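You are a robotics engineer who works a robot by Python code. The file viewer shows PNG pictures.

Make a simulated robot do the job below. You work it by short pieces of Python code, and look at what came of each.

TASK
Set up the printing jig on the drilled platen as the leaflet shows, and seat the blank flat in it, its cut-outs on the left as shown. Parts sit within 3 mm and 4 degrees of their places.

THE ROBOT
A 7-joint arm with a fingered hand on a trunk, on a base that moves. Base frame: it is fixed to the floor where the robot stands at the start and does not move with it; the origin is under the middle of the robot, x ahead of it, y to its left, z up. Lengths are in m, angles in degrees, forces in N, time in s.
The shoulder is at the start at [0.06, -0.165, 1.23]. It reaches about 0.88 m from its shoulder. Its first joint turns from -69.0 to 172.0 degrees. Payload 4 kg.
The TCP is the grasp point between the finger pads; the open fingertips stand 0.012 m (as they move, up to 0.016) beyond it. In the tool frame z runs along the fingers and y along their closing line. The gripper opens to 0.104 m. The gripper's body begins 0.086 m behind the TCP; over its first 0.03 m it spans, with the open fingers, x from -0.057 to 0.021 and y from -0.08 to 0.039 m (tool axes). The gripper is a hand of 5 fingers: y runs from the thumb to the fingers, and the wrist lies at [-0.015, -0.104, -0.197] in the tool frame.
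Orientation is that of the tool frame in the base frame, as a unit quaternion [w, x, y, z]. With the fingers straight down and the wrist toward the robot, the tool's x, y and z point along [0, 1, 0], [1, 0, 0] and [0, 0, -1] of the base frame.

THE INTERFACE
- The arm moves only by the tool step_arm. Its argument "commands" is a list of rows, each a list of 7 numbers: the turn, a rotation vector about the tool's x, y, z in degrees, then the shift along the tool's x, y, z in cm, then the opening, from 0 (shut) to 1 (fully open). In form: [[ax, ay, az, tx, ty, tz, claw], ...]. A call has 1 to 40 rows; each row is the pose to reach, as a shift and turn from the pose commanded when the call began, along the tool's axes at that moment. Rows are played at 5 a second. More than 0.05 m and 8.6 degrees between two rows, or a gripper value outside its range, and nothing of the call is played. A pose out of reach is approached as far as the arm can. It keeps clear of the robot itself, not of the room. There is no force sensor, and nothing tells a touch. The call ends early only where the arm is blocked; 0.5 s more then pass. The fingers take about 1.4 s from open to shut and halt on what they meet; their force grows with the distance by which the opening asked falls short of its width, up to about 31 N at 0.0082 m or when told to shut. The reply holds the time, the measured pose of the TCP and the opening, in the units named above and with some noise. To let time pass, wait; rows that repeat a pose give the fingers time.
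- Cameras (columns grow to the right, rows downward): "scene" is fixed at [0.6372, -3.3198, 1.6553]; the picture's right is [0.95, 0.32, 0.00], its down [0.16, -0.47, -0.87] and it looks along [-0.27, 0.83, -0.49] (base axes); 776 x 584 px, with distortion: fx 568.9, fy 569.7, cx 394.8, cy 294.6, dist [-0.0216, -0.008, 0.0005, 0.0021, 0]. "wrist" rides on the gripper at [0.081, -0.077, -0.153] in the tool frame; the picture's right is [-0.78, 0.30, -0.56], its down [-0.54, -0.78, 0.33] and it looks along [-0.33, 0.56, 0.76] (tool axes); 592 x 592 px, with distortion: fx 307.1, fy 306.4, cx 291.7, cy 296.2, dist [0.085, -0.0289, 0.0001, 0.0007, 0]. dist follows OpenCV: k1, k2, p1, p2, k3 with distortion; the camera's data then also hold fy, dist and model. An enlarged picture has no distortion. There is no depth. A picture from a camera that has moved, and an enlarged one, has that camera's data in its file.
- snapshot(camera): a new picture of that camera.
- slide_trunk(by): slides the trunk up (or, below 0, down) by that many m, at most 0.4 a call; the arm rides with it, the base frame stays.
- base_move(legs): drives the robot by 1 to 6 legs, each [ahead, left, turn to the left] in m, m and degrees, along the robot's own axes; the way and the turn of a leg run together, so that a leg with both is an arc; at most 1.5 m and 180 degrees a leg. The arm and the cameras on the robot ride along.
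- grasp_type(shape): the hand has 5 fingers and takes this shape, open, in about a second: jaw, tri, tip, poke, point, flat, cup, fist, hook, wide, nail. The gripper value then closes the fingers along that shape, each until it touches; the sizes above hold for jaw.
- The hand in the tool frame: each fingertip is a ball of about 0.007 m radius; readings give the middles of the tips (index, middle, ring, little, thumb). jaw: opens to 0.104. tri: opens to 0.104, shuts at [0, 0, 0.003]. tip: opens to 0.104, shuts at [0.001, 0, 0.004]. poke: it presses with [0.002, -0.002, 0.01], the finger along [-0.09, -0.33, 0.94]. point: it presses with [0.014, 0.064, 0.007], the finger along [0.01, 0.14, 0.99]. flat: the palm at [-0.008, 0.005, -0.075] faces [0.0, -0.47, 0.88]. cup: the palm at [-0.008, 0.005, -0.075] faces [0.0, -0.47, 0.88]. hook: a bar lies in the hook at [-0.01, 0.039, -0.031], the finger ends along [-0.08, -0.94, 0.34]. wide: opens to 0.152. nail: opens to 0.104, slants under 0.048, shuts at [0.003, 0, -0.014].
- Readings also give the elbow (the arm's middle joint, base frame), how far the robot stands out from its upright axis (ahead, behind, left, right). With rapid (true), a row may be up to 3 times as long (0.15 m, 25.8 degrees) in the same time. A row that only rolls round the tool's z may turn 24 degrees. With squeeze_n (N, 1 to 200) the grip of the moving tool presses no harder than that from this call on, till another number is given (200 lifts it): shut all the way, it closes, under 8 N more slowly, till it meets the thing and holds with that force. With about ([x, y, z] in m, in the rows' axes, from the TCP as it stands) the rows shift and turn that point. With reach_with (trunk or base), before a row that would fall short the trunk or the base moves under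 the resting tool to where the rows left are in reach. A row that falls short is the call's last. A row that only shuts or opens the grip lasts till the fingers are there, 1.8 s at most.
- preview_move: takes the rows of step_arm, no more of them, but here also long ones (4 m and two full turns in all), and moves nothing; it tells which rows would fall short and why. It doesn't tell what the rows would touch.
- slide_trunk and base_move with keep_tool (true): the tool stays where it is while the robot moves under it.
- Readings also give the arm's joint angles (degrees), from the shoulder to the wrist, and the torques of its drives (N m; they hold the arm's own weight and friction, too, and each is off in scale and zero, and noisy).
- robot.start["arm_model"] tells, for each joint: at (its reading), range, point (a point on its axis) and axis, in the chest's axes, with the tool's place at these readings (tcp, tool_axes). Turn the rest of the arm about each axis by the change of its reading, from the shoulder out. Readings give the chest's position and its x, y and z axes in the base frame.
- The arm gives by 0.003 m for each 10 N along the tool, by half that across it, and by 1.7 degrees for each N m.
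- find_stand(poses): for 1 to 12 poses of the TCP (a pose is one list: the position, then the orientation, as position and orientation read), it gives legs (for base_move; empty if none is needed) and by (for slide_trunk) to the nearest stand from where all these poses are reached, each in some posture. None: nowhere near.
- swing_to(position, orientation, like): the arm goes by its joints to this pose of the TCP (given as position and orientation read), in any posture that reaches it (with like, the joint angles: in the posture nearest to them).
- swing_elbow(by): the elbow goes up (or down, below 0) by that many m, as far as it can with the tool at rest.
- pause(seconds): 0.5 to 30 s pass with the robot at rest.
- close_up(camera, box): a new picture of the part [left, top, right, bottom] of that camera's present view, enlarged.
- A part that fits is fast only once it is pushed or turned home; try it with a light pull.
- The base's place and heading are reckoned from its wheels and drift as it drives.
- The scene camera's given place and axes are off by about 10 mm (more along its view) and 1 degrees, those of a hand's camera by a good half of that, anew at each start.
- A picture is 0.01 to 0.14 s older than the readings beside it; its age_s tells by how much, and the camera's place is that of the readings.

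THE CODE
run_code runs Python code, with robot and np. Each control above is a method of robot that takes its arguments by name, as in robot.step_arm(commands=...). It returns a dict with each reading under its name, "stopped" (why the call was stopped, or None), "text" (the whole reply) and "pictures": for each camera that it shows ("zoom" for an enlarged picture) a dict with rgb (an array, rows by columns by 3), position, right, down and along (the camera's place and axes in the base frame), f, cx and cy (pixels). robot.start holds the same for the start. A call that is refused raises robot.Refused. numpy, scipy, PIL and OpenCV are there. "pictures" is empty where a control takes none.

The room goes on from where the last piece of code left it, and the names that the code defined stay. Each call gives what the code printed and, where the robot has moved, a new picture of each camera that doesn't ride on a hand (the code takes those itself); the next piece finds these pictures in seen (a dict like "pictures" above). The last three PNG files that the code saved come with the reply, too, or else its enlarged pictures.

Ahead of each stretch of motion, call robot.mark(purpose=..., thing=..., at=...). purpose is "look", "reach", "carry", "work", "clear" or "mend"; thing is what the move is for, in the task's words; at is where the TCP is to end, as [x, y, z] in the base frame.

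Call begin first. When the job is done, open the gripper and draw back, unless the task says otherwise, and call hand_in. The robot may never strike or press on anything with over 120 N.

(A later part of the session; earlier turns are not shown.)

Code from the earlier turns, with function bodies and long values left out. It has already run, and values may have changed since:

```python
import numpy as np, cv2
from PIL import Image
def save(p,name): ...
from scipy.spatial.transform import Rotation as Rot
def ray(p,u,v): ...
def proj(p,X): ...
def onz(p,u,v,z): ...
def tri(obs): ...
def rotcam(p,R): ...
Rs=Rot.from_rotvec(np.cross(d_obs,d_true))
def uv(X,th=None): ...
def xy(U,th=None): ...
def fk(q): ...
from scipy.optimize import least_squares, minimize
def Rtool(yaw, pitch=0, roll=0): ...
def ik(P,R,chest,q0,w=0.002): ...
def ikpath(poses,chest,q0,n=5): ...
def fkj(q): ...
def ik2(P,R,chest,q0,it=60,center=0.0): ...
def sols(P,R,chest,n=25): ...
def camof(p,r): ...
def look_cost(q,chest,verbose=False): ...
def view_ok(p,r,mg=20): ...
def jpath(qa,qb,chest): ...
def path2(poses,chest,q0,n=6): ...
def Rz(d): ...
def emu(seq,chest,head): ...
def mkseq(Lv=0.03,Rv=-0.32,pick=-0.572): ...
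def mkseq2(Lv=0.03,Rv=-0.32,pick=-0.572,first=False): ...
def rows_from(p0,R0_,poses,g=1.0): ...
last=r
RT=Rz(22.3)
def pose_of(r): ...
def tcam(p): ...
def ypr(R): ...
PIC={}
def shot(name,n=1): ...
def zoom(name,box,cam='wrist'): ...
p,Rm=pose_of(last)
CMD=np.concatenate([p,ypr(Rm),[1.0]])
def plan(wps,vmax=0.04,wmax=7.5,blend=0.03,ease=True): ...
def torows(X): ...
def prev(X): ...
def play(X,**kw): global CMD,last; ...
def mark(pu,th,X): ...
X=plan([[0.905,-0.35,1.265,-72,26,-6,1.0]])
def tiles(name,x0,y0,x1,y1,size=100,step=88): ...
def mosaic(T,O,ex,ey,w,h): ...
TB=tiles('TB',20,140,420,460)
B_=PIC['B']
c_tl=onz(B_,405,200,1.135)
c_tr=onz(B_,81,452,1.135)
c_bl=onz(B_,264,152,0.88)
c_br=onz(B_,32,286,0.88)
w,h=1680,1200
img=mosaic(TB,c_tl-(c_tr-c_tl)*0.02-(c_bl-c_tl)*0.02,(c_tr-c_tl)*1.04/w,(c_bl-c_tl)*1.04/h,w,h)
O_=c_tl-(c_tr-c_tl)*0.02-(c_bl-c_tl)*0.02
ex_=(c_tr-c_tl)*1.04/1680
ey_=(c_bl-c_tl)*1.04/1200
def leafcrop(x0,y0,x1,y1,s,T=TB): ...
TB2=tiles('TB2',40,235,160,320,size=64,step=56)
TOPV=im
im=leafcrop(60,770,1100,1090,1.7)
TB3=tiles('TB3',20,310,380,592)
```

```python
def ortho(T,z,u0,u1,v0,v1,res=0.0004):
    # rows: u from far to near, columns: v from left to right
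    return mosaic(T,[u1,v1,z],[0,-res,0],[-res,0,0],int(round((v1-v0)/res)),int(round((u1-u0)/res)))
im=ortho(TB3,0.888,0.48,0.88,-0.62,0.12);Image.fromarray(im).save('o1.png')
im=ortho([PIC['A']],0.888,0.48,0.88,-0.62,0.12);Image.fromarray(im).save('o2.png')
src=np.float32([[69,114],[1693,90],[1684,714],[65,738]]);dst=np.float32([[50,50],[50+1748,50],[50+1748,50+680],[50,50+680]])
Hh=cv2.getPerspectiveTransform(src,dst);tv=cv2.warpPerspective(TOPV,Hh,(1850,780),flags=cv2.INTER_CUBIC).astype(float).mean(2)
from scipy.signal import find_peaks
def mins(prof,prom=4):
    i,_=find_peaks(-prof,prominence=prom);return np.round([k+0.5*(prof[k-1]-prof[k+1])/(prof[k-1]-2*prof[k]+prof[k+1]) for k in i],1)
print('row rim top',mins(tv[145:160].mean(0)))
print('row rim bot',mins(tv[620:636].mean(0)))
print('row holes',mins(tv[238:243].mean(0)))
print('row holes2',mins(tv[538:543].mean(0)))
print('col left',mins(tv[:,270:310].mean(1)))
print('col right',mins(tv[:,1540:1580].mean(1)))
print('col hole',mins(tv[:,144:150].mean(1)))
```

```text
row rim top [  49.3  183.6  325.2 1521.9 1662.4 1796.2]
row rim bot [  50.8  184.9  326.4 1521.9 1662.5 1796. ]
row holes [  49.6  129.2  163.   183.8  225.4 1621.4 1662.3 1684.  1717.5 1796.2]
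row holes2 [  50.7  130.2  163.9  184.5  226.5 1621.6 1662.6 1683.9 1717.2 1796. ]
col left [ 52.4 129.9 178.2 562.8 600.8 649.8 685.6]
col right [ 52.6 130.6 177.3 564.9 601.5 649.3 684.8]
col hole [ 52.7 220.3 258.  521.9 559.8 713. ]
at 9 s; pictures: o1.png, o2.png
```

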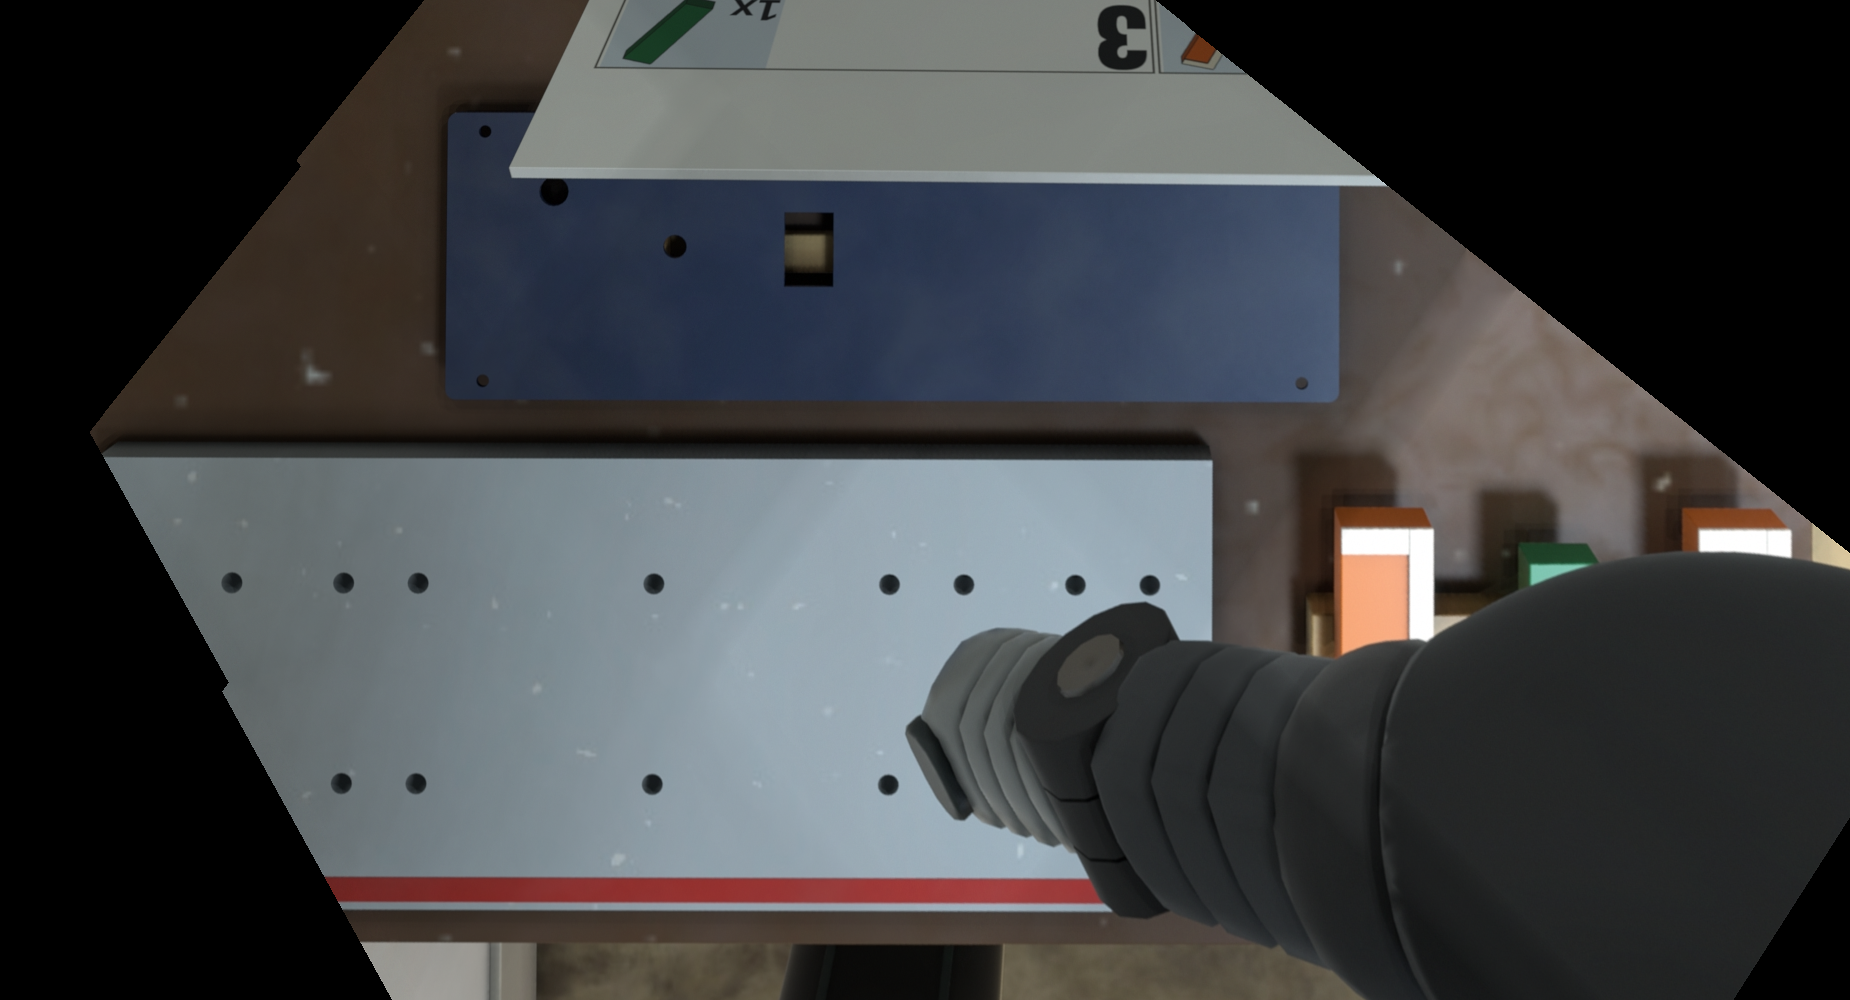

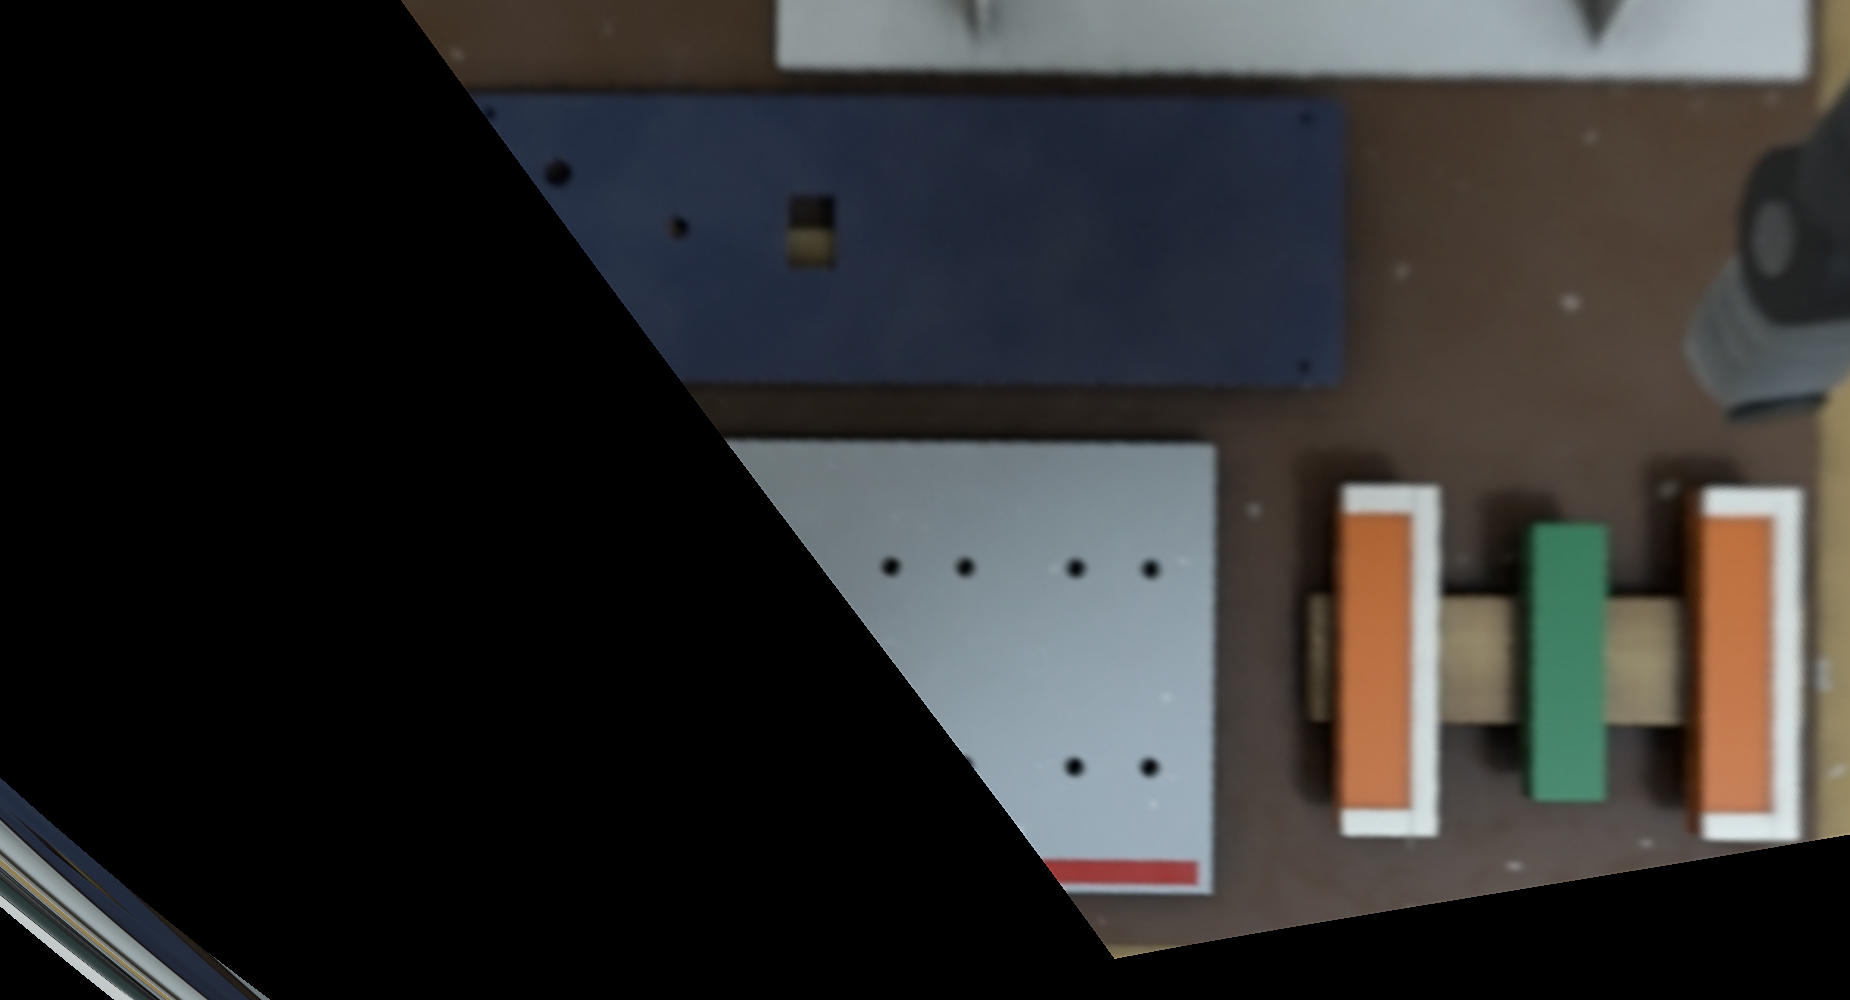

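```python
X=plan([[0.76,-0.385,1.19,-82,12,-3,0.8],[0.617,-0.432,1.01,-90,0,0,0.56]],blend=0.08)
if prev(X):
    mark('reach','orange nest (right end of the jig)',[0.617,-0.432,0.9]);r=play(X);print(r['fingertips']);shot('C',3)
    TC=tiles('TC',0,0,592,592,size=148,step=135)
    Image.fromarray(ortho(TC,0.888,0.48,0.88,-0.68,-0.2,0.0003)).save('o1.png')
```

```text
12 rows; in reach
stopped None | pos [ 0.6176 -0.4307  1.0107] err mm [0.6 1.3 0.7] ang err [-0.29  0.25 -0.07] w 0.0586 
 q [83.4, 51.2, -118.5, 122.4, -120.8, 100.9, -11.2] tau [12.85, -0.13, 4.07, 2.14, -0.07, 0.62, -0.06] chest z 1.3886
[[0.0067, 0.0358, 0.0044], [-0.0117, 0.0369, 0.0033], [-0.027, 0.037, 0.0001], [-0.0419, 0.0384, -0.0125], [0.0005, -0.037, 0.003]]
cam pos sd [0. 0. 0.] axis sd [0. 0. 0.]
at 13 s; pictures: scene, C.png, o1.png
```

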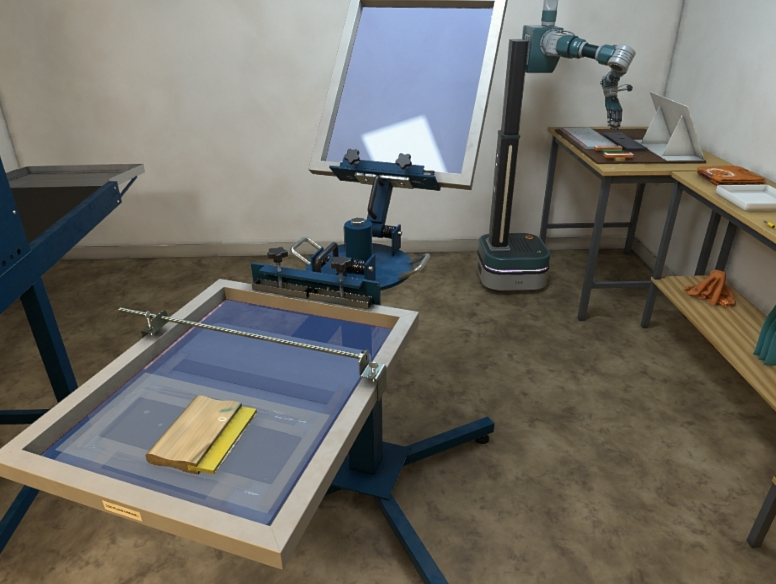

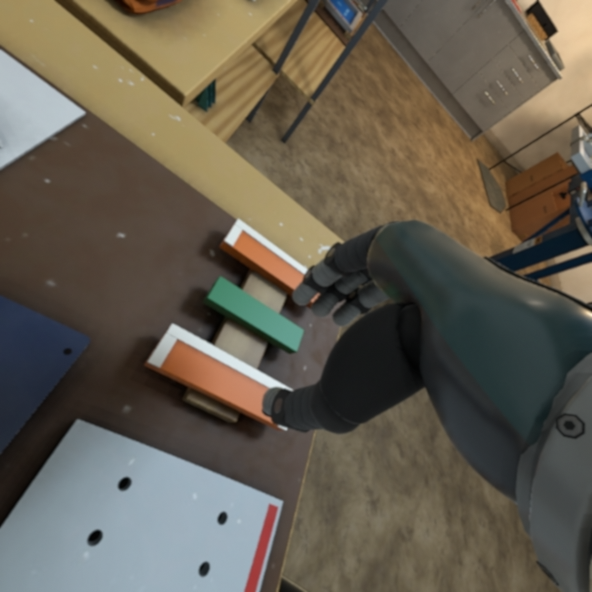

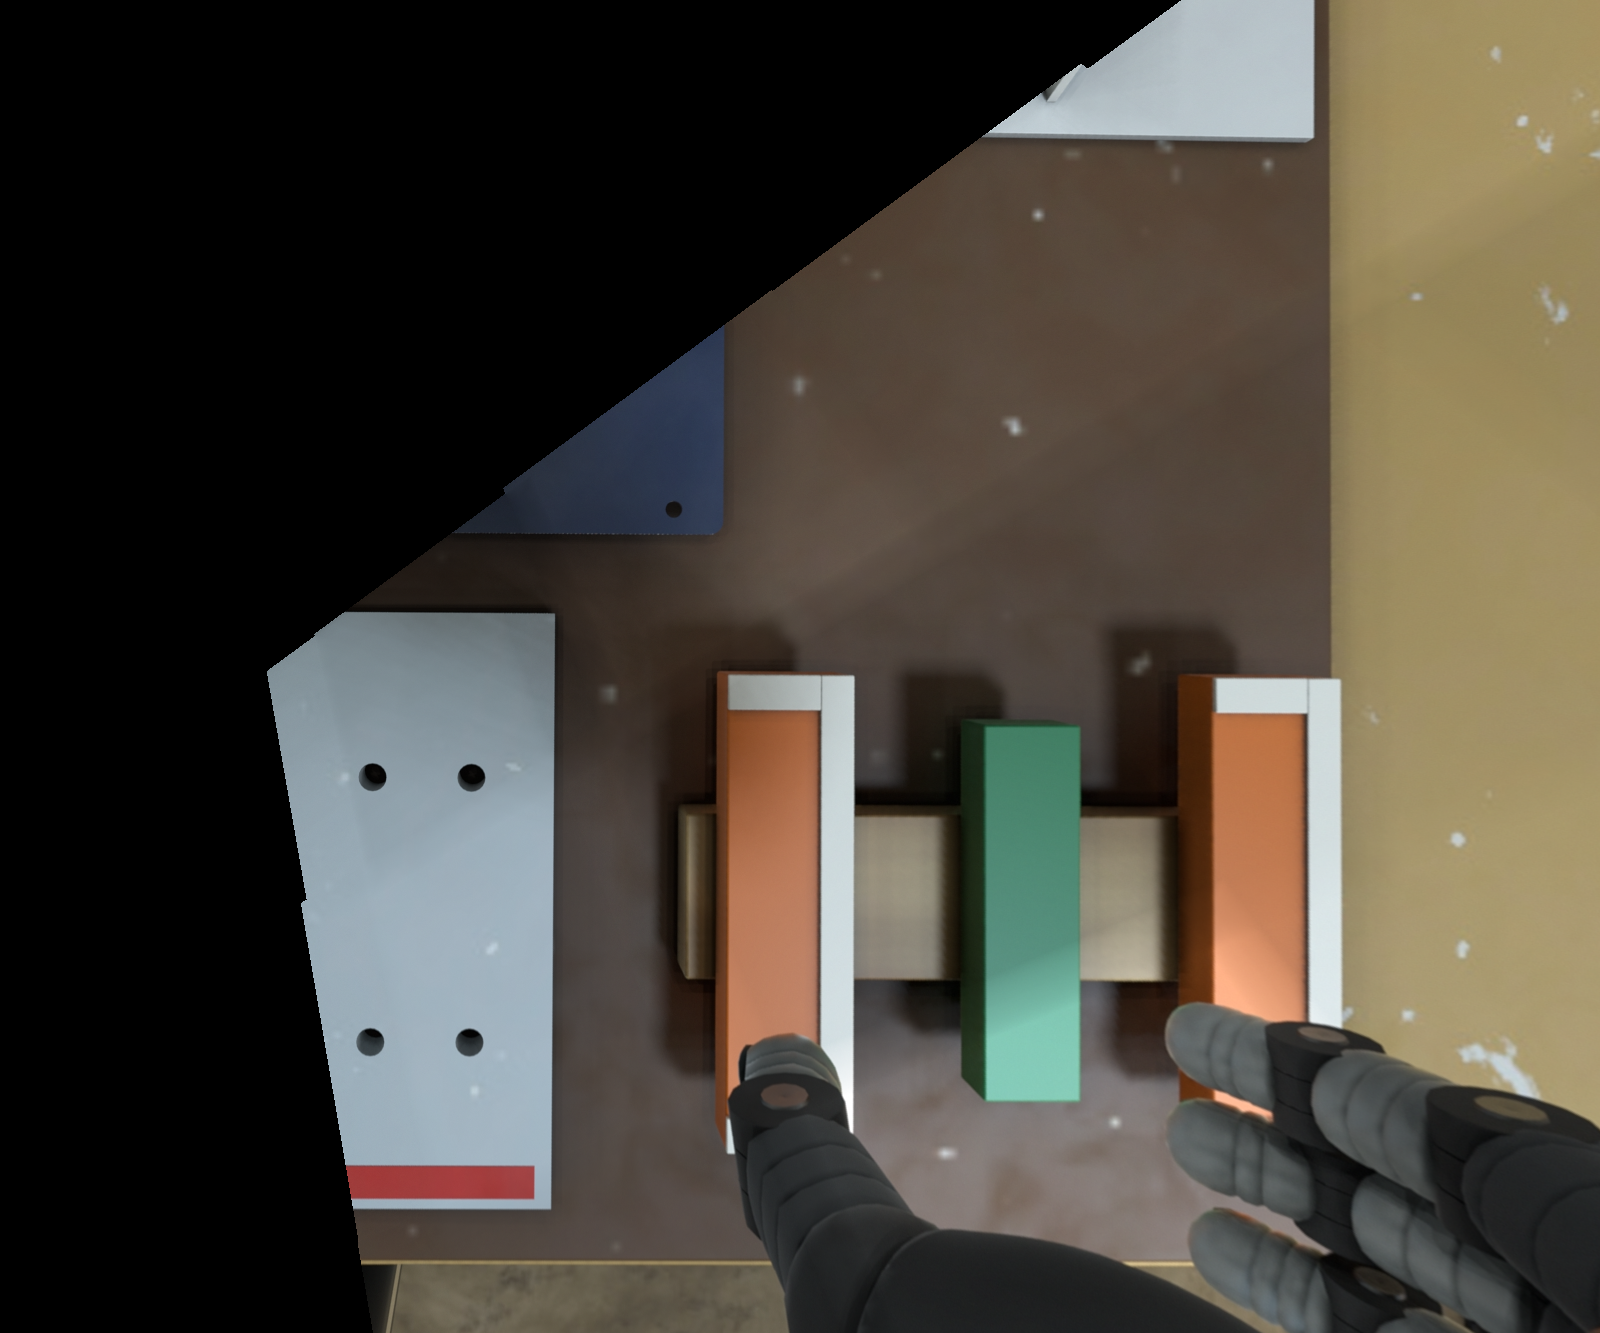

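```python
FB=1228.;NB=2400
def big(T):
    t=T[0];c=dict(position=np.array(t['position']),f=FB,cx=NB/2,cy=NB/2)
    M=np.stack([t['right'],t['down'],t['along']],1);u_,_,v_=np.linalg.svd(M);M=u_@v_
    c['right'],c['down'],c['along']=M.T;c['R']=M
    acc=np.zeros((NB,NB,3),np.float32);ws=np.zeros((NB,NB),np.float32)
    for t in T:
        if 'dist' in t:
            K=np.array([[t['f'],0,t['cx']],[0,t['fy'],t['cy']],[0,0,1]]);Kn=np.array([[FB,0,NB/2],[0,FB,NB/2],[0,0,1]])
            mx,my=cv2.initUndistortRectifyMap(K,np.array(t['dist']),None,Kn,(NB,NB),cv2.CV_32FC1)
            wt=((mx>1)&(mx<590)&(my>1)&(my<590)).astype(np.float32);acc+=cv2.remap(t['rgb'],mx,my,cv2.INTER_CUBIC)*wt[...,None];ws+=wt;continue
        s=FB/t['f'];A=np.array([[s,0,NB/2-s*t['cx']],[0,s,NB/2-s*t['cy']]]);H,Wd=t['rgb'].shape[:2]
        gx,gy=np.meshgrid(np.arange(Wd),np.arange(H));w0=np.clip(np.minimum(np.minimum(gx,Wd-1-gx),np.minimum(gy,H-1-gy))-1,0,25).astype(np.float32)
        wt=cv2.warpAffine(w0,A,(NB,NB));acc+=cv2.warpAffine(t['rgb'].astype(np.float32),A,(NB,NB),flags=cv2.INTER_LINEAR,borderMode=cv2.BORDER_REPLICATE)*wt[...,None];ws+=wt
    c['rgb']=(acc/np.maximum(ws,1e-6)[...,None]).clip(0,255).astype(np.uint8);c['valid']=cv2.erode((ws>0).astype(np.uint8),np.ones((31,31),np.uint8))>0
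    c['img']=cv2.GaussianBlur(c['rgb'].astype(np.float32),(0,0),0.8)
    return c
V={}
V['A']=big([PIC['A']]);V['B']=big(TB3);V['C']=big(TC)
def seg(a,b,step=0.003,trim=0.002):
    a=np.array(a,float);b=np.array(b,float);L=np.linalg.norm(b-a);d=(b-a)/L;n=max(2,int((L-2*trim)/step))
    return [(a+d*s,d) for s in np.linspace(trim,L-trim,n)]
def circ(c,r,n=16):
    return [(np.array(c)+r*np.array([np.cos(a),np.sin(a),0]),np.array([-np.sin(a),np.cos(a),0])) for a in np.arange(n)*2*np.pi/n]
HV=[-0.2,-0.17,-0.125,-0.095,0,0.095,0.125,0.17,0.2]
def platen_model(hr=0.0042,L=0.225,Wd=0.09,excl=()):
    m=[]
    for v in HV:
        if v in excl: continue
        for u in(-0.04,0.04): m+=circ([u,v,0],hr)
    c=[(-Wd,-L,0),(Wd,-L,0),(Wd,L,0),(-Wd,L,0)]
    for i in range(4): m+=seg(c[i],c[(i+1)%4],0.008)
    return m
def T4(p,R):
    T=np.eye(4);T[:3,:3]=R;T[:3,3]=p;return T
def x2T(x): return T4(x[:3],Rot.from_rotvec(x[3:6]).as_matrix())
def camT(c): return T4(c['position'],c['R'])
def pj(Tco,P):
    Q=P@Tco[:3,:3].T+Tco[:3,3];return Q[:,:2]/Q[:,2:]*FB+NB/2,Q[:,2]
from scipy.ndimage import map_coordinates
def measure(c,Tco,model,search,mask=None,thr=2.0):
    P=np.array([m[0] for m in model]);D=np.array([m[1] for m in model])
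    a,z=pj(Tco,P);b,_=pj(Tco,P+D*1e-4);t=b-a;t/=np.linalg.norm(t,axis=1)[:,None];n=np.stack([-t[:,1],t[:,0]],1)
    ok=(z>0.02)&(a.min(1)>search+5)&(a.max(1)<NB-search-5);idx=np.where(ok)[0]
    idx=idx[c['valid'][a[idx,1].astype(int),a[idx,0].astype(int)]]
    for poly in (c.get('occ',[])+(mask or [])):
        idx=np.array([i for i in idx if cv2.pointPolygonTest(np.float32(poly),(float(a[i,0]),float(a[i,1])),True)<-4],int)
    if len(idx)==0: return idx,np.zeros((0,2)),np.zeros((0,2))
    s=np.arange(-search-1,search+1.01,0.5)
    prof=0
    for o in(-1.5,0,1.5):
        xyq=a[idx,None,:]+n[idx,None,:]*s[None,:,None]+t[idx,None,:]*o
        prof=prof+np.stack([map_coordinates(c['img'][...,k],[xyq[...,1],xyq[...,0]],order=1) for k in range(3)],-1)/3
    g=np.linalg.norm(prof[:,2:]-prof[:,:-2],axis=2);ss=s[1:-1]
    k=np.argmax(g*np.exp(-0.5*(ss/(search*1.0))**2),1)
    out=[];keep=[]
    for j,kk in enumerate(k):
        while 0<kk<len(ss)-1 and g[j,kk+1]>g[j,kk]:kk+=1
        while 0<kk<len(ss)-1 and g[j,kk-1]>g[j,kk]:kk-=1
        if kk==0 or kk==len(ss)-1 or g[j,kk]<thr: continue
        lo=kk;hi=kk
        while lo>0 and g[j,lo-1]>0.6*g[j,kk] and g[j,lo-1]<=g[j,lo]:lo-=1
        while hi<len(ss)-1 and g[j,hi+1]>0.6*g[j,kk] and g[j,hi+1]<=g[j,hi]:hi+=1
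        w=g[j,lo:hi+1]-0.6*g[j,kk]+1e-6
        out.append(a[idx[j]]+n[idx[j]]*np.sum(w*ss[lo:hi+1])/w.sum());keep.append(j)
    keep=np.array(keep,int)
    return idx[keep],np.array(out).reshape(-1,2),n[idx[keep]]
def fit(c,Tco,model,searches=(20,10,5,3),mask=None,prior=None):
    P=np.array([m[0] for m in model])
    for sr in searches:
        idx,q,n=measure(c,Tco,model,sr,mask)
        def f(x):
            r=np.sum((pj(Tco@x2T(x),P[idx])[0]-q)*n,1)
            return r if prior is None else np.concatenate([r,prior(Tco@x2T(x))])
        s=least_squares(f,np.zeros(6),loss='cauchy',f_scale=max(0.5,sr/6),x_scale=[1e-3]*3+[1e-2]*3);Tco=Tco@x2T(s.x)
    r=f(s.x*0)[:len(idx)]
    return Tco,dict(n=len(idx),mad=float(np.median(np.abs(r))),inl=int((np.abs(r)<1.2).sum()))
def draw(c,items,name,box=None,scale=1.0):
    im=c['rgb'].copy();allp=[]
    for Tco,model,col in items:
        a,z=pj(Tco,np.array([m[0] for m in model]));a=a[(z>0.02)&(a.min(1)>0)&(a.max(1)<NB)];allp.append((a,col))
    if box is None:
        aa=np.vstack([a for a,_ in allp]);box=[max(0,aa[:,0].min()-60),max(0,aa[:,1].min()-60),min(NB,aa[:,0].max()+60),min(NB,aa[:,1].max()+60)]
    box=[int(b) for b in box];im=im[box[1]:box[3],box[0]:box[2]]
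    im=cv2.resize(im,None,fx=scale,fy=scale,interpolation=cv2.INTER_CUBIC)
    for a,col in allp:
        for x,y in a: cv2.circle(im,(int(((x-box[0]+0.5)*scale-0.5)*16),int(((y-box[1]+0.5)*scale-0.5)*16)),20,col,-1,cv2.LINE_AA,4)
    Image.fromarray(im).save(name);return box
inv=np.linalg.inv
PM=platen_model()
def desc(T): return np.round(T[:3,3],4),np.round(Rot.from_matrix(T[:3,:3]).as_euler('ZYX',degrees=True),2)
TP={}
for k,p0,yw in [('A',[0.6138,-0.1405,0.887],-0.3),('B',[0.6062,-0.1412,0.8855],-0.2),('C',[0.608,-0.1408,0.8863],-0.4)]:
    T,info=fit(V[k],inv(camT(V[k]))@T4(p0,Rz(yw)),PM,searches=(12,8,5,3));TP[k]=T;print(k,info,desc(camT(V[k])@T))
draw(V['C'],[(TP['C'],PM,(255,0,0))],'d1.png');draw(V['B'],[(TP['B'],PM,(255,0,0))],'d2.png')
```

```text
A {'n': 113, 'mad': 0.5239134466196481, 'inl': 83} (array([ 0.6153, -0.1405,  0.8836]), array([-0.61,  1.46, -0.96]))
B {'n': 319, 'mad': 0.28239856350563836, 'inl': 300} (array([ 0.6042, -0.1399,  0.8847]), array([-0.14,  0.81, -0.02]))
C {'n': 101, 'mad': 0.13327608009707398, 'inl': 101} (array([ 0.6077, -0.1409,  0.8863]), array([-0.4 ,  0.5 ,  0.24]))
at 13 s; pictures: d1.png, d2.png
```

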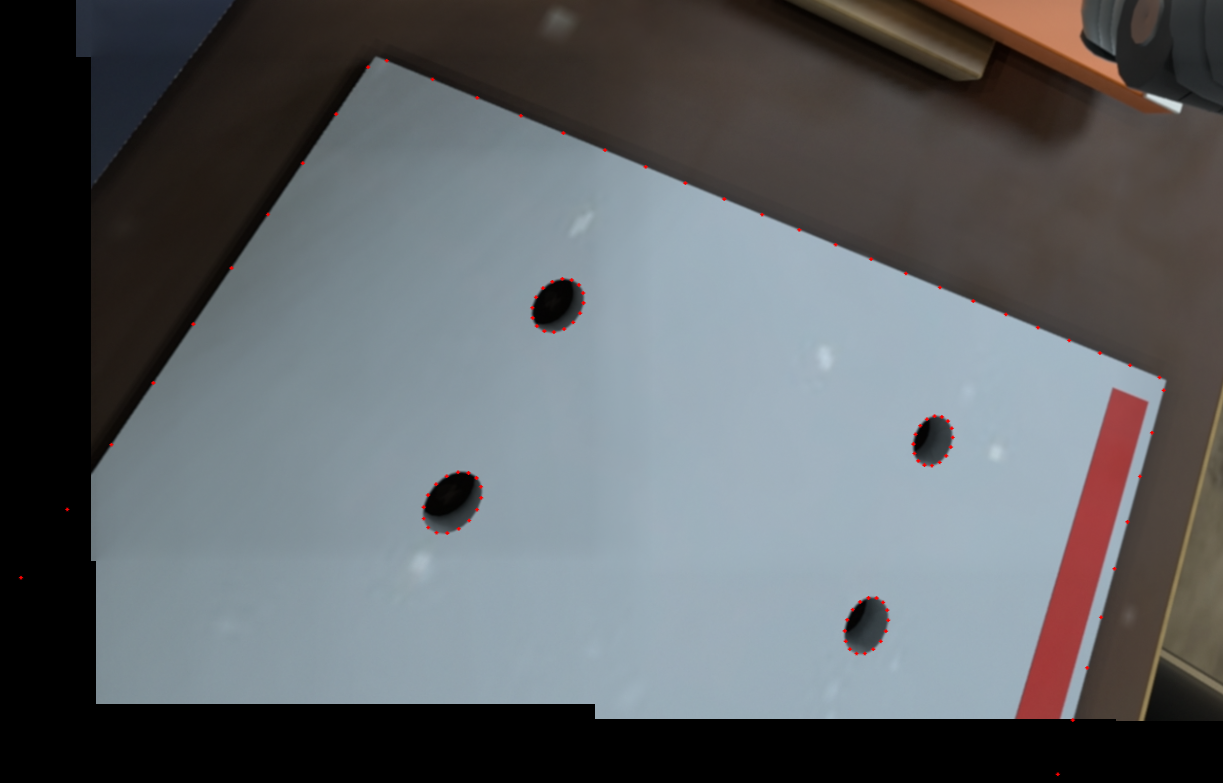

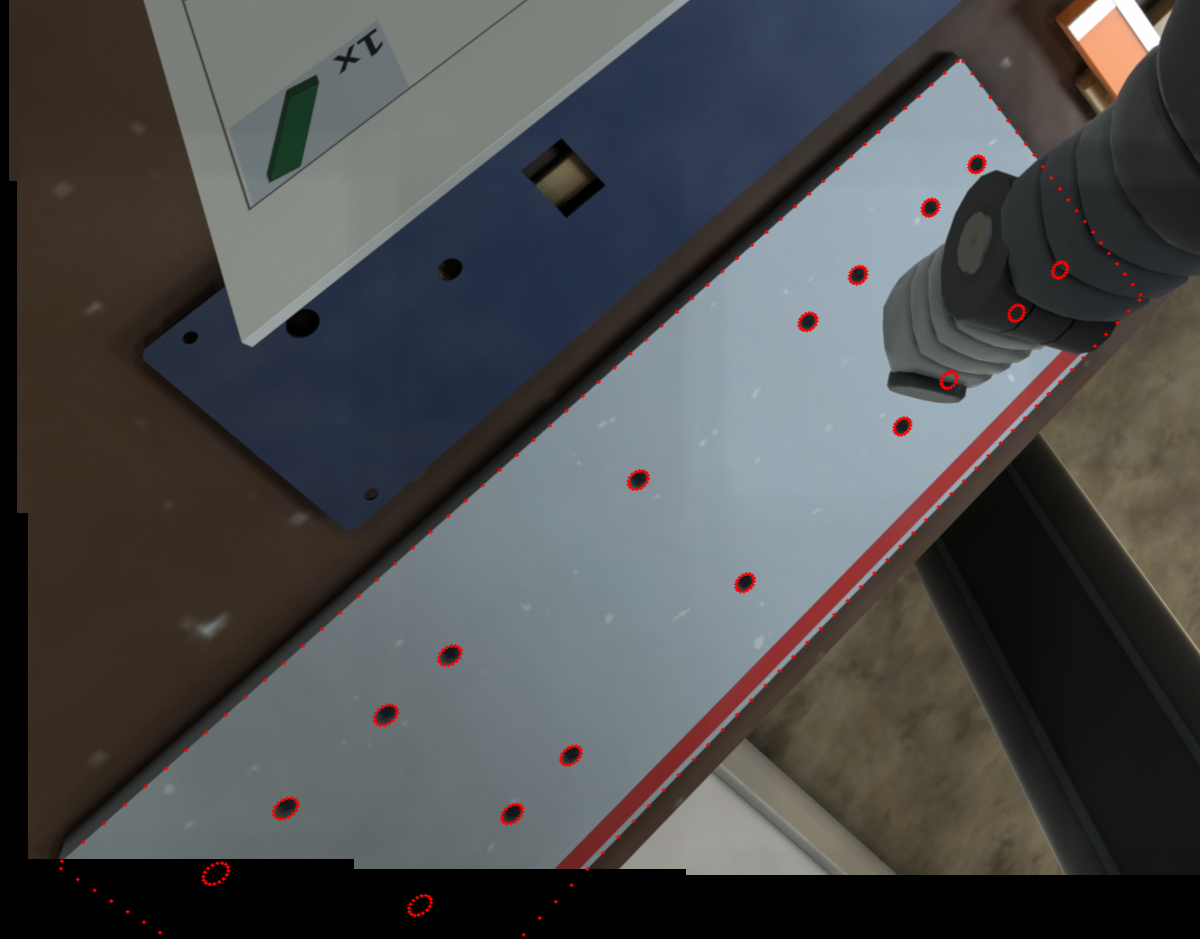

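```python
OBS={}
def addobs(k,model=None,mask=None):
    model=model or PM
    idx,q,n=measure(V[k],TP[k],model,3,mask);P=np.array([m[0] for m in model])[idx]
    r=np.sum((pj(TP[k],P)[0]-q)*n,1);g=np.abs(r)<(1.5 if k!='A' else 2.5);OBS[k]=(P[g],q[g],n[g])
for k in 'ABC':addobs(k)
def calib(keys,verbose=True):
    global E,WP
    def f(x):
        E=x2T(x[:6]);W=T4(x[6:9],Rot.from_euler('ZYX',[x[9],x[10],x[11]]).as_matrix());res=[x[:3]/0.004,x[3:6]/np.radians(0.5),x[10:12]/np.radians(0.05)]
        for i,k in enumerate(keys):
            d=x[12+6*i:18+6*i];P,q,n=OBS[k]
            res.append(np.sum((pj(inv(camT(V[k])@x2T(d)@E)@W,P)[0]-q)*n,1)/(0.6 if k!='A' else 1.5))
            res+= [d[:3]/0.0006,d[3:]/np.radians(0.12)]
        return np.concatenate(res)
    x=np.zeros(12+6*len(keys));x[6:10]=[0.608,-0.141,0.886,-0.005]
    s=least_squares(f,x,x_scale=1e-3);x=s.x;sd=np.sqrt(np.diag(inv(s.jac.T@s.jac)))
    E=x2T(x[:6]);WP=T4(x[6:9],Rot.from_euler('ZYX',x[9:12]).as_matrix())
    if verbose:
        print('E mm',x[:3]*1e3,'deg',np.degrees(x[3:6]),'sd',sd[:3]*1e3,np.degrees(sd[3:6]));print('platen',desc(WP),'sd',sd[6:9]*1e3)
        for i,k in enumerate(keys): d=x[12+6*i:18+6*i];print(' ',k,np.round(d[:3]*1e3,2),np.round(np.degrees(d[3:]),2))
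calib(list('ABC'))
def box_edges(cam_o,lo,hi,step=0.003,top=True):
    m=[];lo=np.array(lo,float);hi=np.array(hi,float)
    vis={(a,s):(cam_o[a]>hi[a] if s else cam_o[a]<lo[a]) for a in range(3) for s in(0,1)}
    for ax in range(3):
        o=[a for a in range(3) if a!=ax]
        for s0 in(0,1):
            for s1 in(0,1):
                if not(vis[(o[0],s0)] or vis[(o[1],s1)]):continue
                if not top and o[1]==2 and s1==1: continue
                a=lo.copy();a[o[0]]=(lo,hi)[s0][o[0]];a[o[1]]=(lo,hi)[s1][o[1]];b=a.copy();b[ax]=hi[ax];m+=seg(a,b,step,0.001)
    return m
# nest frame: origin on the underside midway between the pins, x along its length, the long rim toward -y
ND=dict(L=0.069,yo=-0.020,yi=0.016,h=0.0125,H=0.0145,Li=0.059,yr=-0.010)
def nest_model(cam_o,d=None):
    d=d or ND;L,yo,yi,h,H,Li,yr=[d[k] for k in('L','yo','yi','h','H','Li','yr')];m=[]
    U=[(L,yi),(L,yo),(-L,yo),(-L,yi),(-Li,yi),(-Li,yr),(Li,yr),(Li,yi)]
    for i in range(8):
        a,b=U[i],U[(i+1)%8];n=max(2,int(round(np.hypot(a[0]-b[0],a[1]-b[1])/0.003)))
        m+=[(np.array([a[0]+(b[0]-a[0])*s,a[1]+(b[1]-a[1])*s,H]),np.array([np.sign(b[0]-a[0]),np.sign(b[1]-a[1]),0.])) for s in (np.arange(n)+0.5)/n] if False else [(np.array([a[0]+(b[0]-a[0])*s,a[1]+(b[1]-a[1])*s,H]),np.array([np.sign(b[0]-a[0]),np.sign(b[1]-a[1]),0.])) for s in np.linspace(0.1,0.9,[10,30,10,4,8,30,8,4][i])]
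    def ln(a,b,n):
        a=np.array(a,float);b=np.array(b,float);return [(a+(b-a)*s,(b-a)/np.linalg.norm(b-a)) for s in np.linspace(0.08,0.92,n)]
    m+=ln((-Li,yi,h),(Li,yi,h),30)
    if cam_o[1]>0.016: m+=ln((-L,yi,0),(L,yi,0),30)
    if cam_o[1]<-0.02: m+=ln((-L,yo,0),(L,yo,0),30)
    if cam_o[0]>0.069: m+=ln((L,yo,0),(L,yi,0),10)
    if cam_o[0]<-0.069: m+=ln((-L,yo,0),(-L,yi,0),10)
    return m
def Wc(k): return camT(V[k])@E
c=V['C'];TN={}
for nm,p0 in(('n1',[0.6100,-0.4315,0.8845]),('n2',[0.6093,-0.5715,0.8845])):
    T=inv(camT(c))@T4(p0,Rz(-0.4));m=nest_model(inv(T)[:3,3]);T,info=fit(c,T,m,searches=(10,6,4,3));TN[nm]=T;print(nm,info,desc(Wc('C')@T),desc(inv(TP['C'])@T))
draw(c,[(TN[k],nest_model(inv(TN[k])[:3,3]),(0,0,255)) for k in TN],'d1.png',scale=2)
```

```text
E mm [-3.8453  7.616  -5.2251] deg [ 0.8051 -0.4065 -0.0552] sd [1.887  1.2365 2.1434] [0.1515 0.1021 0.227 ]
platen (array([ 0.6083, -0.1337,  0.8839]), array([ 0.17,  0.04, -0.02])) sd [1.2616 1.1515 2.5904]
  A [-0.78  0.27  0.82] [ 0.18 -0.07  0.01]
  B [ 0.49 -0.13 -0.94] [-0.06 -0.   -0.01]
  C [0.21 0.03 0.  ] [-0.07  0.05 -0.01]
n1 {'n': 150, 'mad': 0.24190887343371104, 'inl': 121} (array([ 0.6137, -0.4235,  0.8861]), array([ 0.28, -0.04,  3.32])) (array([ 0.004 , -0.2897,  0.002 ]), array([ 0.06, -0.01,  3.46]))
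n2 {'n': 147, 'mad': 0.4011374780426835, 'inl': 124} (array([ 0.6144, -0.5618,  0.8886]), array([ 0.63, -0.19,  1.79])) (array([ 0.0042, -0.428 ,  0.0041]), array([ 0.41, -0.16,  1.94]))
at 13 s; pictures: d1.png
```

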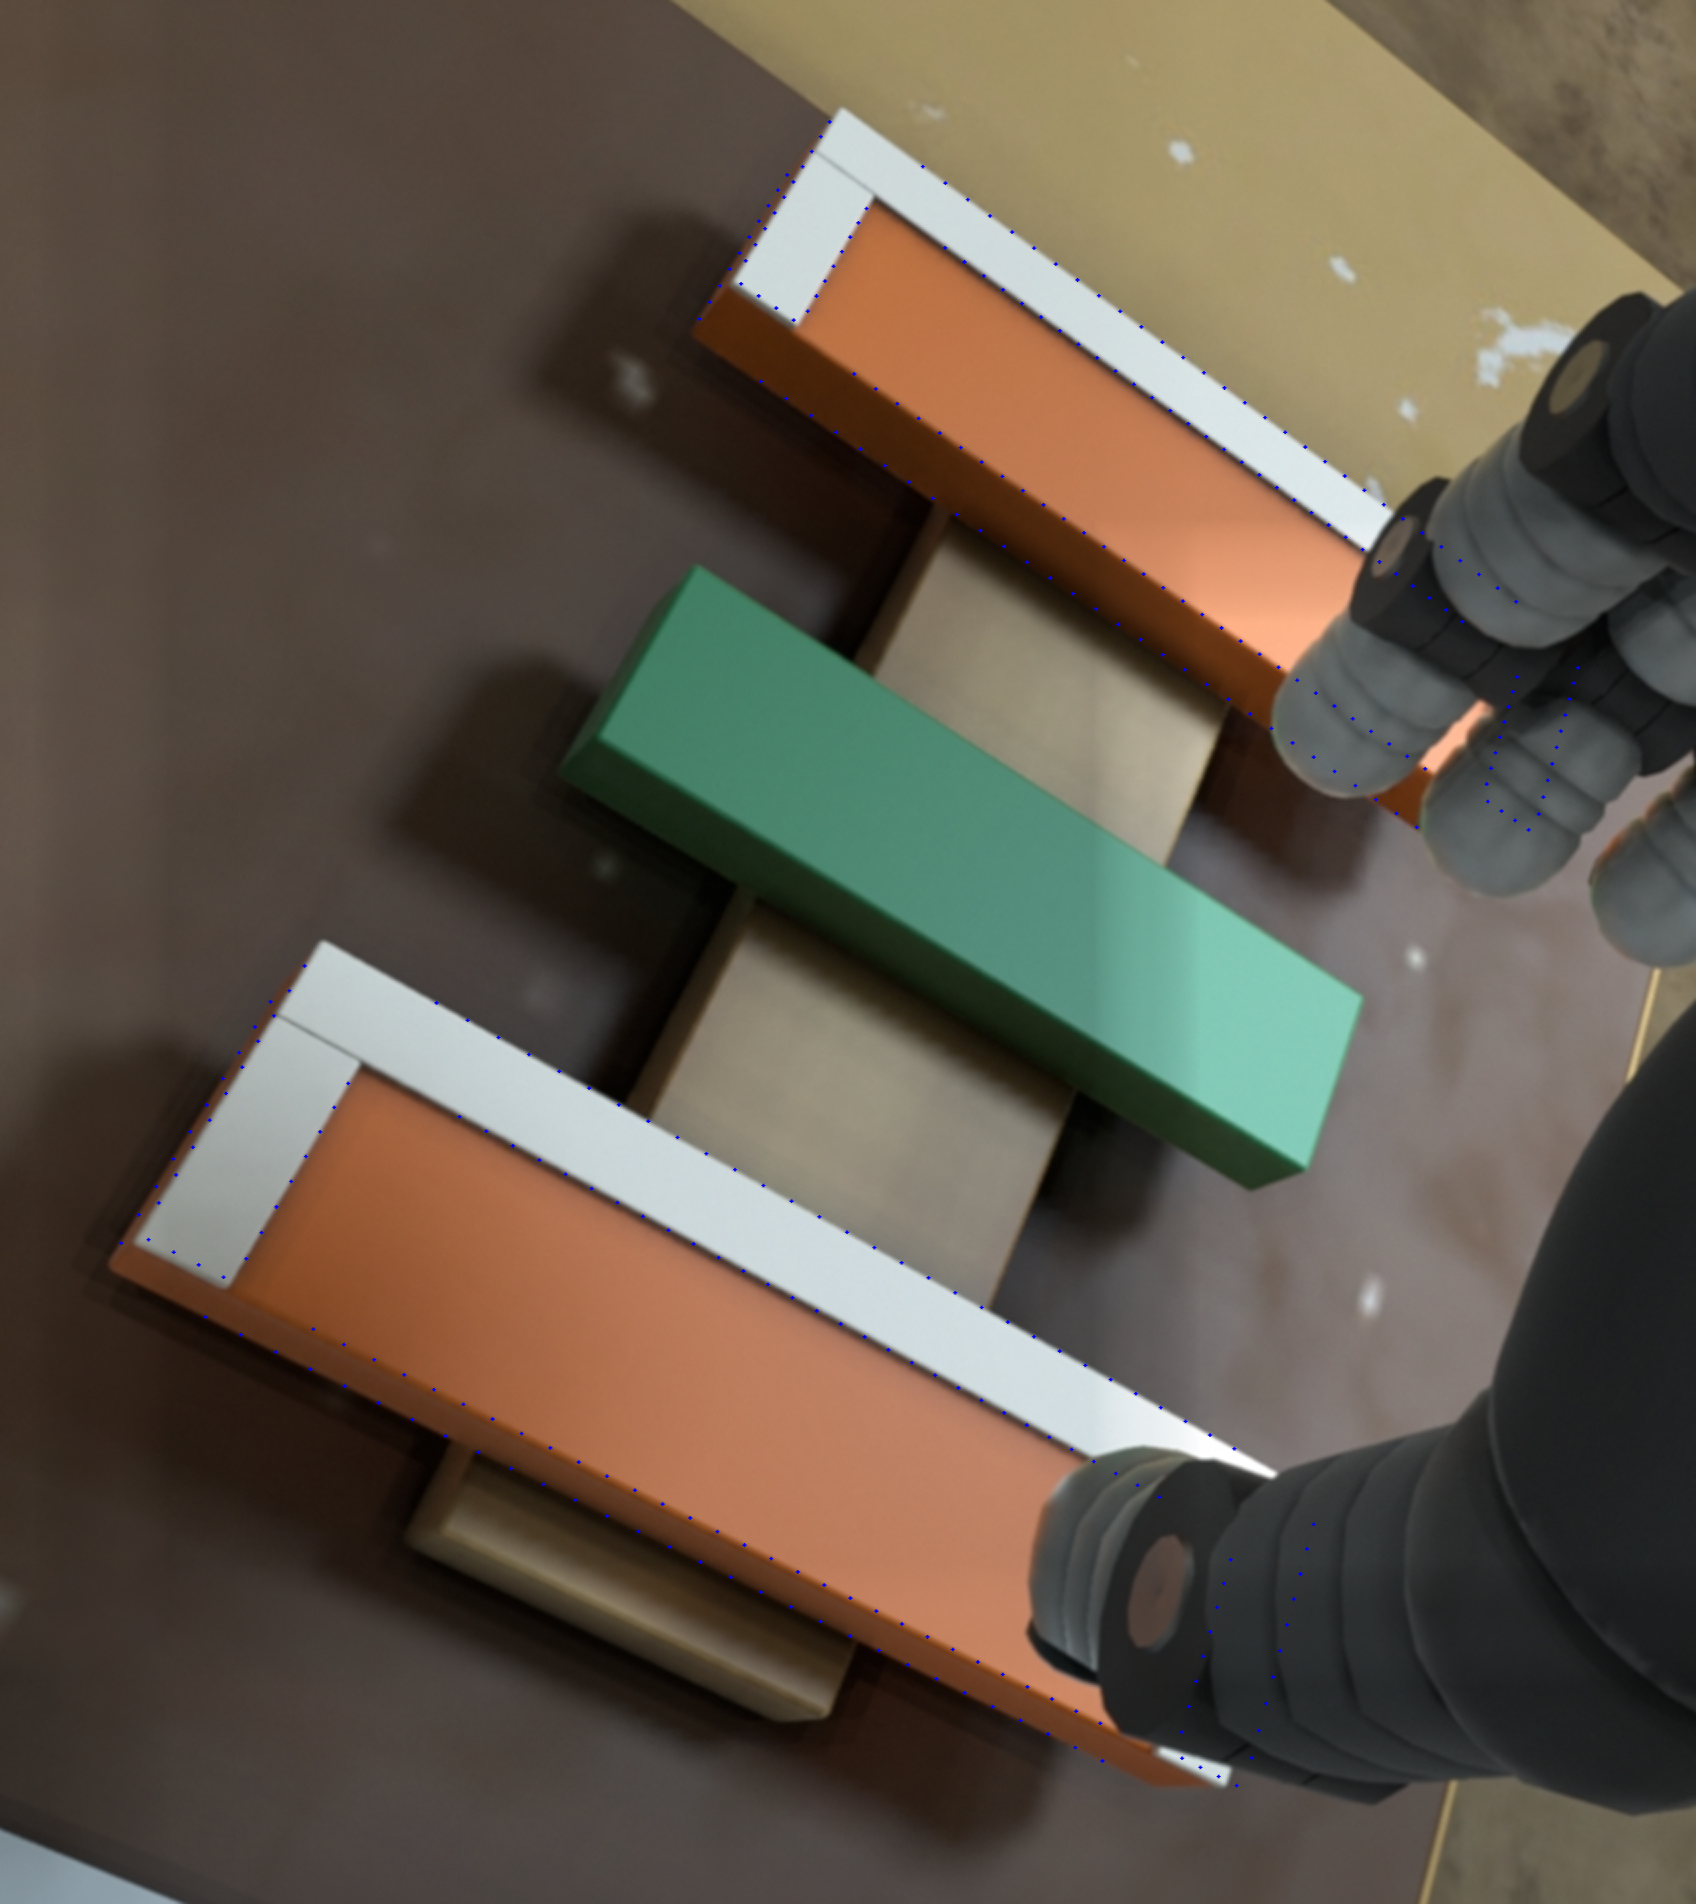

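```python
TOOL={}
p,Rm=pose_of(last);TOOL['C']=T4(p,Rm);TIPS={'C':np.array(last['fingertips'])}
print('nominal cam in tool',inv(TOOL['C'])@camT(V['C']))
def ball(Tct,c,r=0.007,n=28):
    cc=Tct[:3,:3]@c+Tct[:3,3];d=cc/np.linalg.norm(cc);a=np.cross(d,[0,0,1.]);a/=np.linalg.norm(a);b=np.cross(d,a)
    return [(cc+r*(np.cos(t)*a+np.sin(t)*b),-np.sin(t)*a+np.cos(t)*b) for t in np.arange(n)*2*np.pi/n]
I4=np.eye(4)
it=[]
for tp in TIPS['C']:
    it.append((I4,ball(inv(camT(V['C']))@TOOL['C'],tp),(255,0,0)));it.append((I4,ball(inv(Wc('C'))@TOOL['C'],tp),(0,255,0)))
draw(V['C'],it,'d1.png',scale=1.8)
def fitdims(views,modelf,d0,keys,pose0,searches=(8,5,3),occ=None):
    d=dict(d0);x=np.array(list(pose0)+[d[k] for k in keys])
    def mk(x):
        dd=dict(d);dd.update(zip(keys,x[4:]));return T4(x[:3],Rz(np.degrees(x[3]))),dd
    for sr in searches:
        T,dd=mk(x);ms=[]
        for k in views:
            co=inv(TP[k]@T)[:3,3];ms.append((k,co)+measure(V[k],TP[k]@T,modelf(co,dd),sr))
        def f(x):
            T,dd=mk(x);res=[]
            for k,co,idx,q,n in ms:
                P=np.array([m[0] for m in modelf(co,dd)])[idx];res.append(np.sum((pj(TP[k]@T,P)[0]-q)*n,1)*(0.4 if k=='A' else 1))
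            res.append((x[4:]-np.array([d0[k] for k in keys]))/0.003)
            return np.concatenate(res)
        s=least_squares(f,x,loss='cauchy',f_scale=0.6,x_scale=1e-3);x=s.x
    T,dd=mk(x);print('pose in platen',x[:3],np.degrees(x[3]),{k:round(v*1e3,2) for k,v in dd.items()},'mad',np.median(np.abs(s.fun)))
    return T,dd
Tn1,d1=fitdims('ABC',nest_model,ND,['L','yo','h','H','Li','yr'],[0.002,-0.2905,-0.002,0])
Tn2,d2=fitdims('ABC',nest_model,ND,['L','yo','h','H','Li','yr'],[0.002,-0.4305,-0.002,0])
draw(V['C'],[(TP['C']@T,nest_model(inv(TP['C']@T)[:3,3],d),(0,0,255)) for T,d in((Tn1,d1),(Tn2,d2))],'d2.png',scale=1.6)
```

```text
nominal cam in tool [[-0.7759 -0.5358 -0.333   0.0823]
 [ 0.2965 -0.7756  0.5572 -0.0771]
 [-0.5568  0.3337  0.7607 -0.1521]
 [ 0.      0.      0.      1.    ]]
pose in platen [ 0.004  -0.2897  0.0029] 0.0707501425915546 {'L': np.float64(68.98), 'yo': np.float64(-19.91), 'yi': 16.0, 'h': np.float64(15.52), 'H': np.float64(14.59), 'Li': np.float64(59.0), 'yr': np.float64(-10.54)} mad 0.18410057427604964
pose in platen [ 0.005  -0.429   0.0029] 0.19107059359101133 {'L': np.float64(68.1), 'yo': np.float64(-19.61), 'yi': 16.0, 'h': np.float64(10.62), 'H': np.float64(14.88), 'Li': np.float64(58.14), 'yr': np.float64(-10.21)} mad 0.31071312324632483
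at 13 s; pictures: d1.png, d2.png
```

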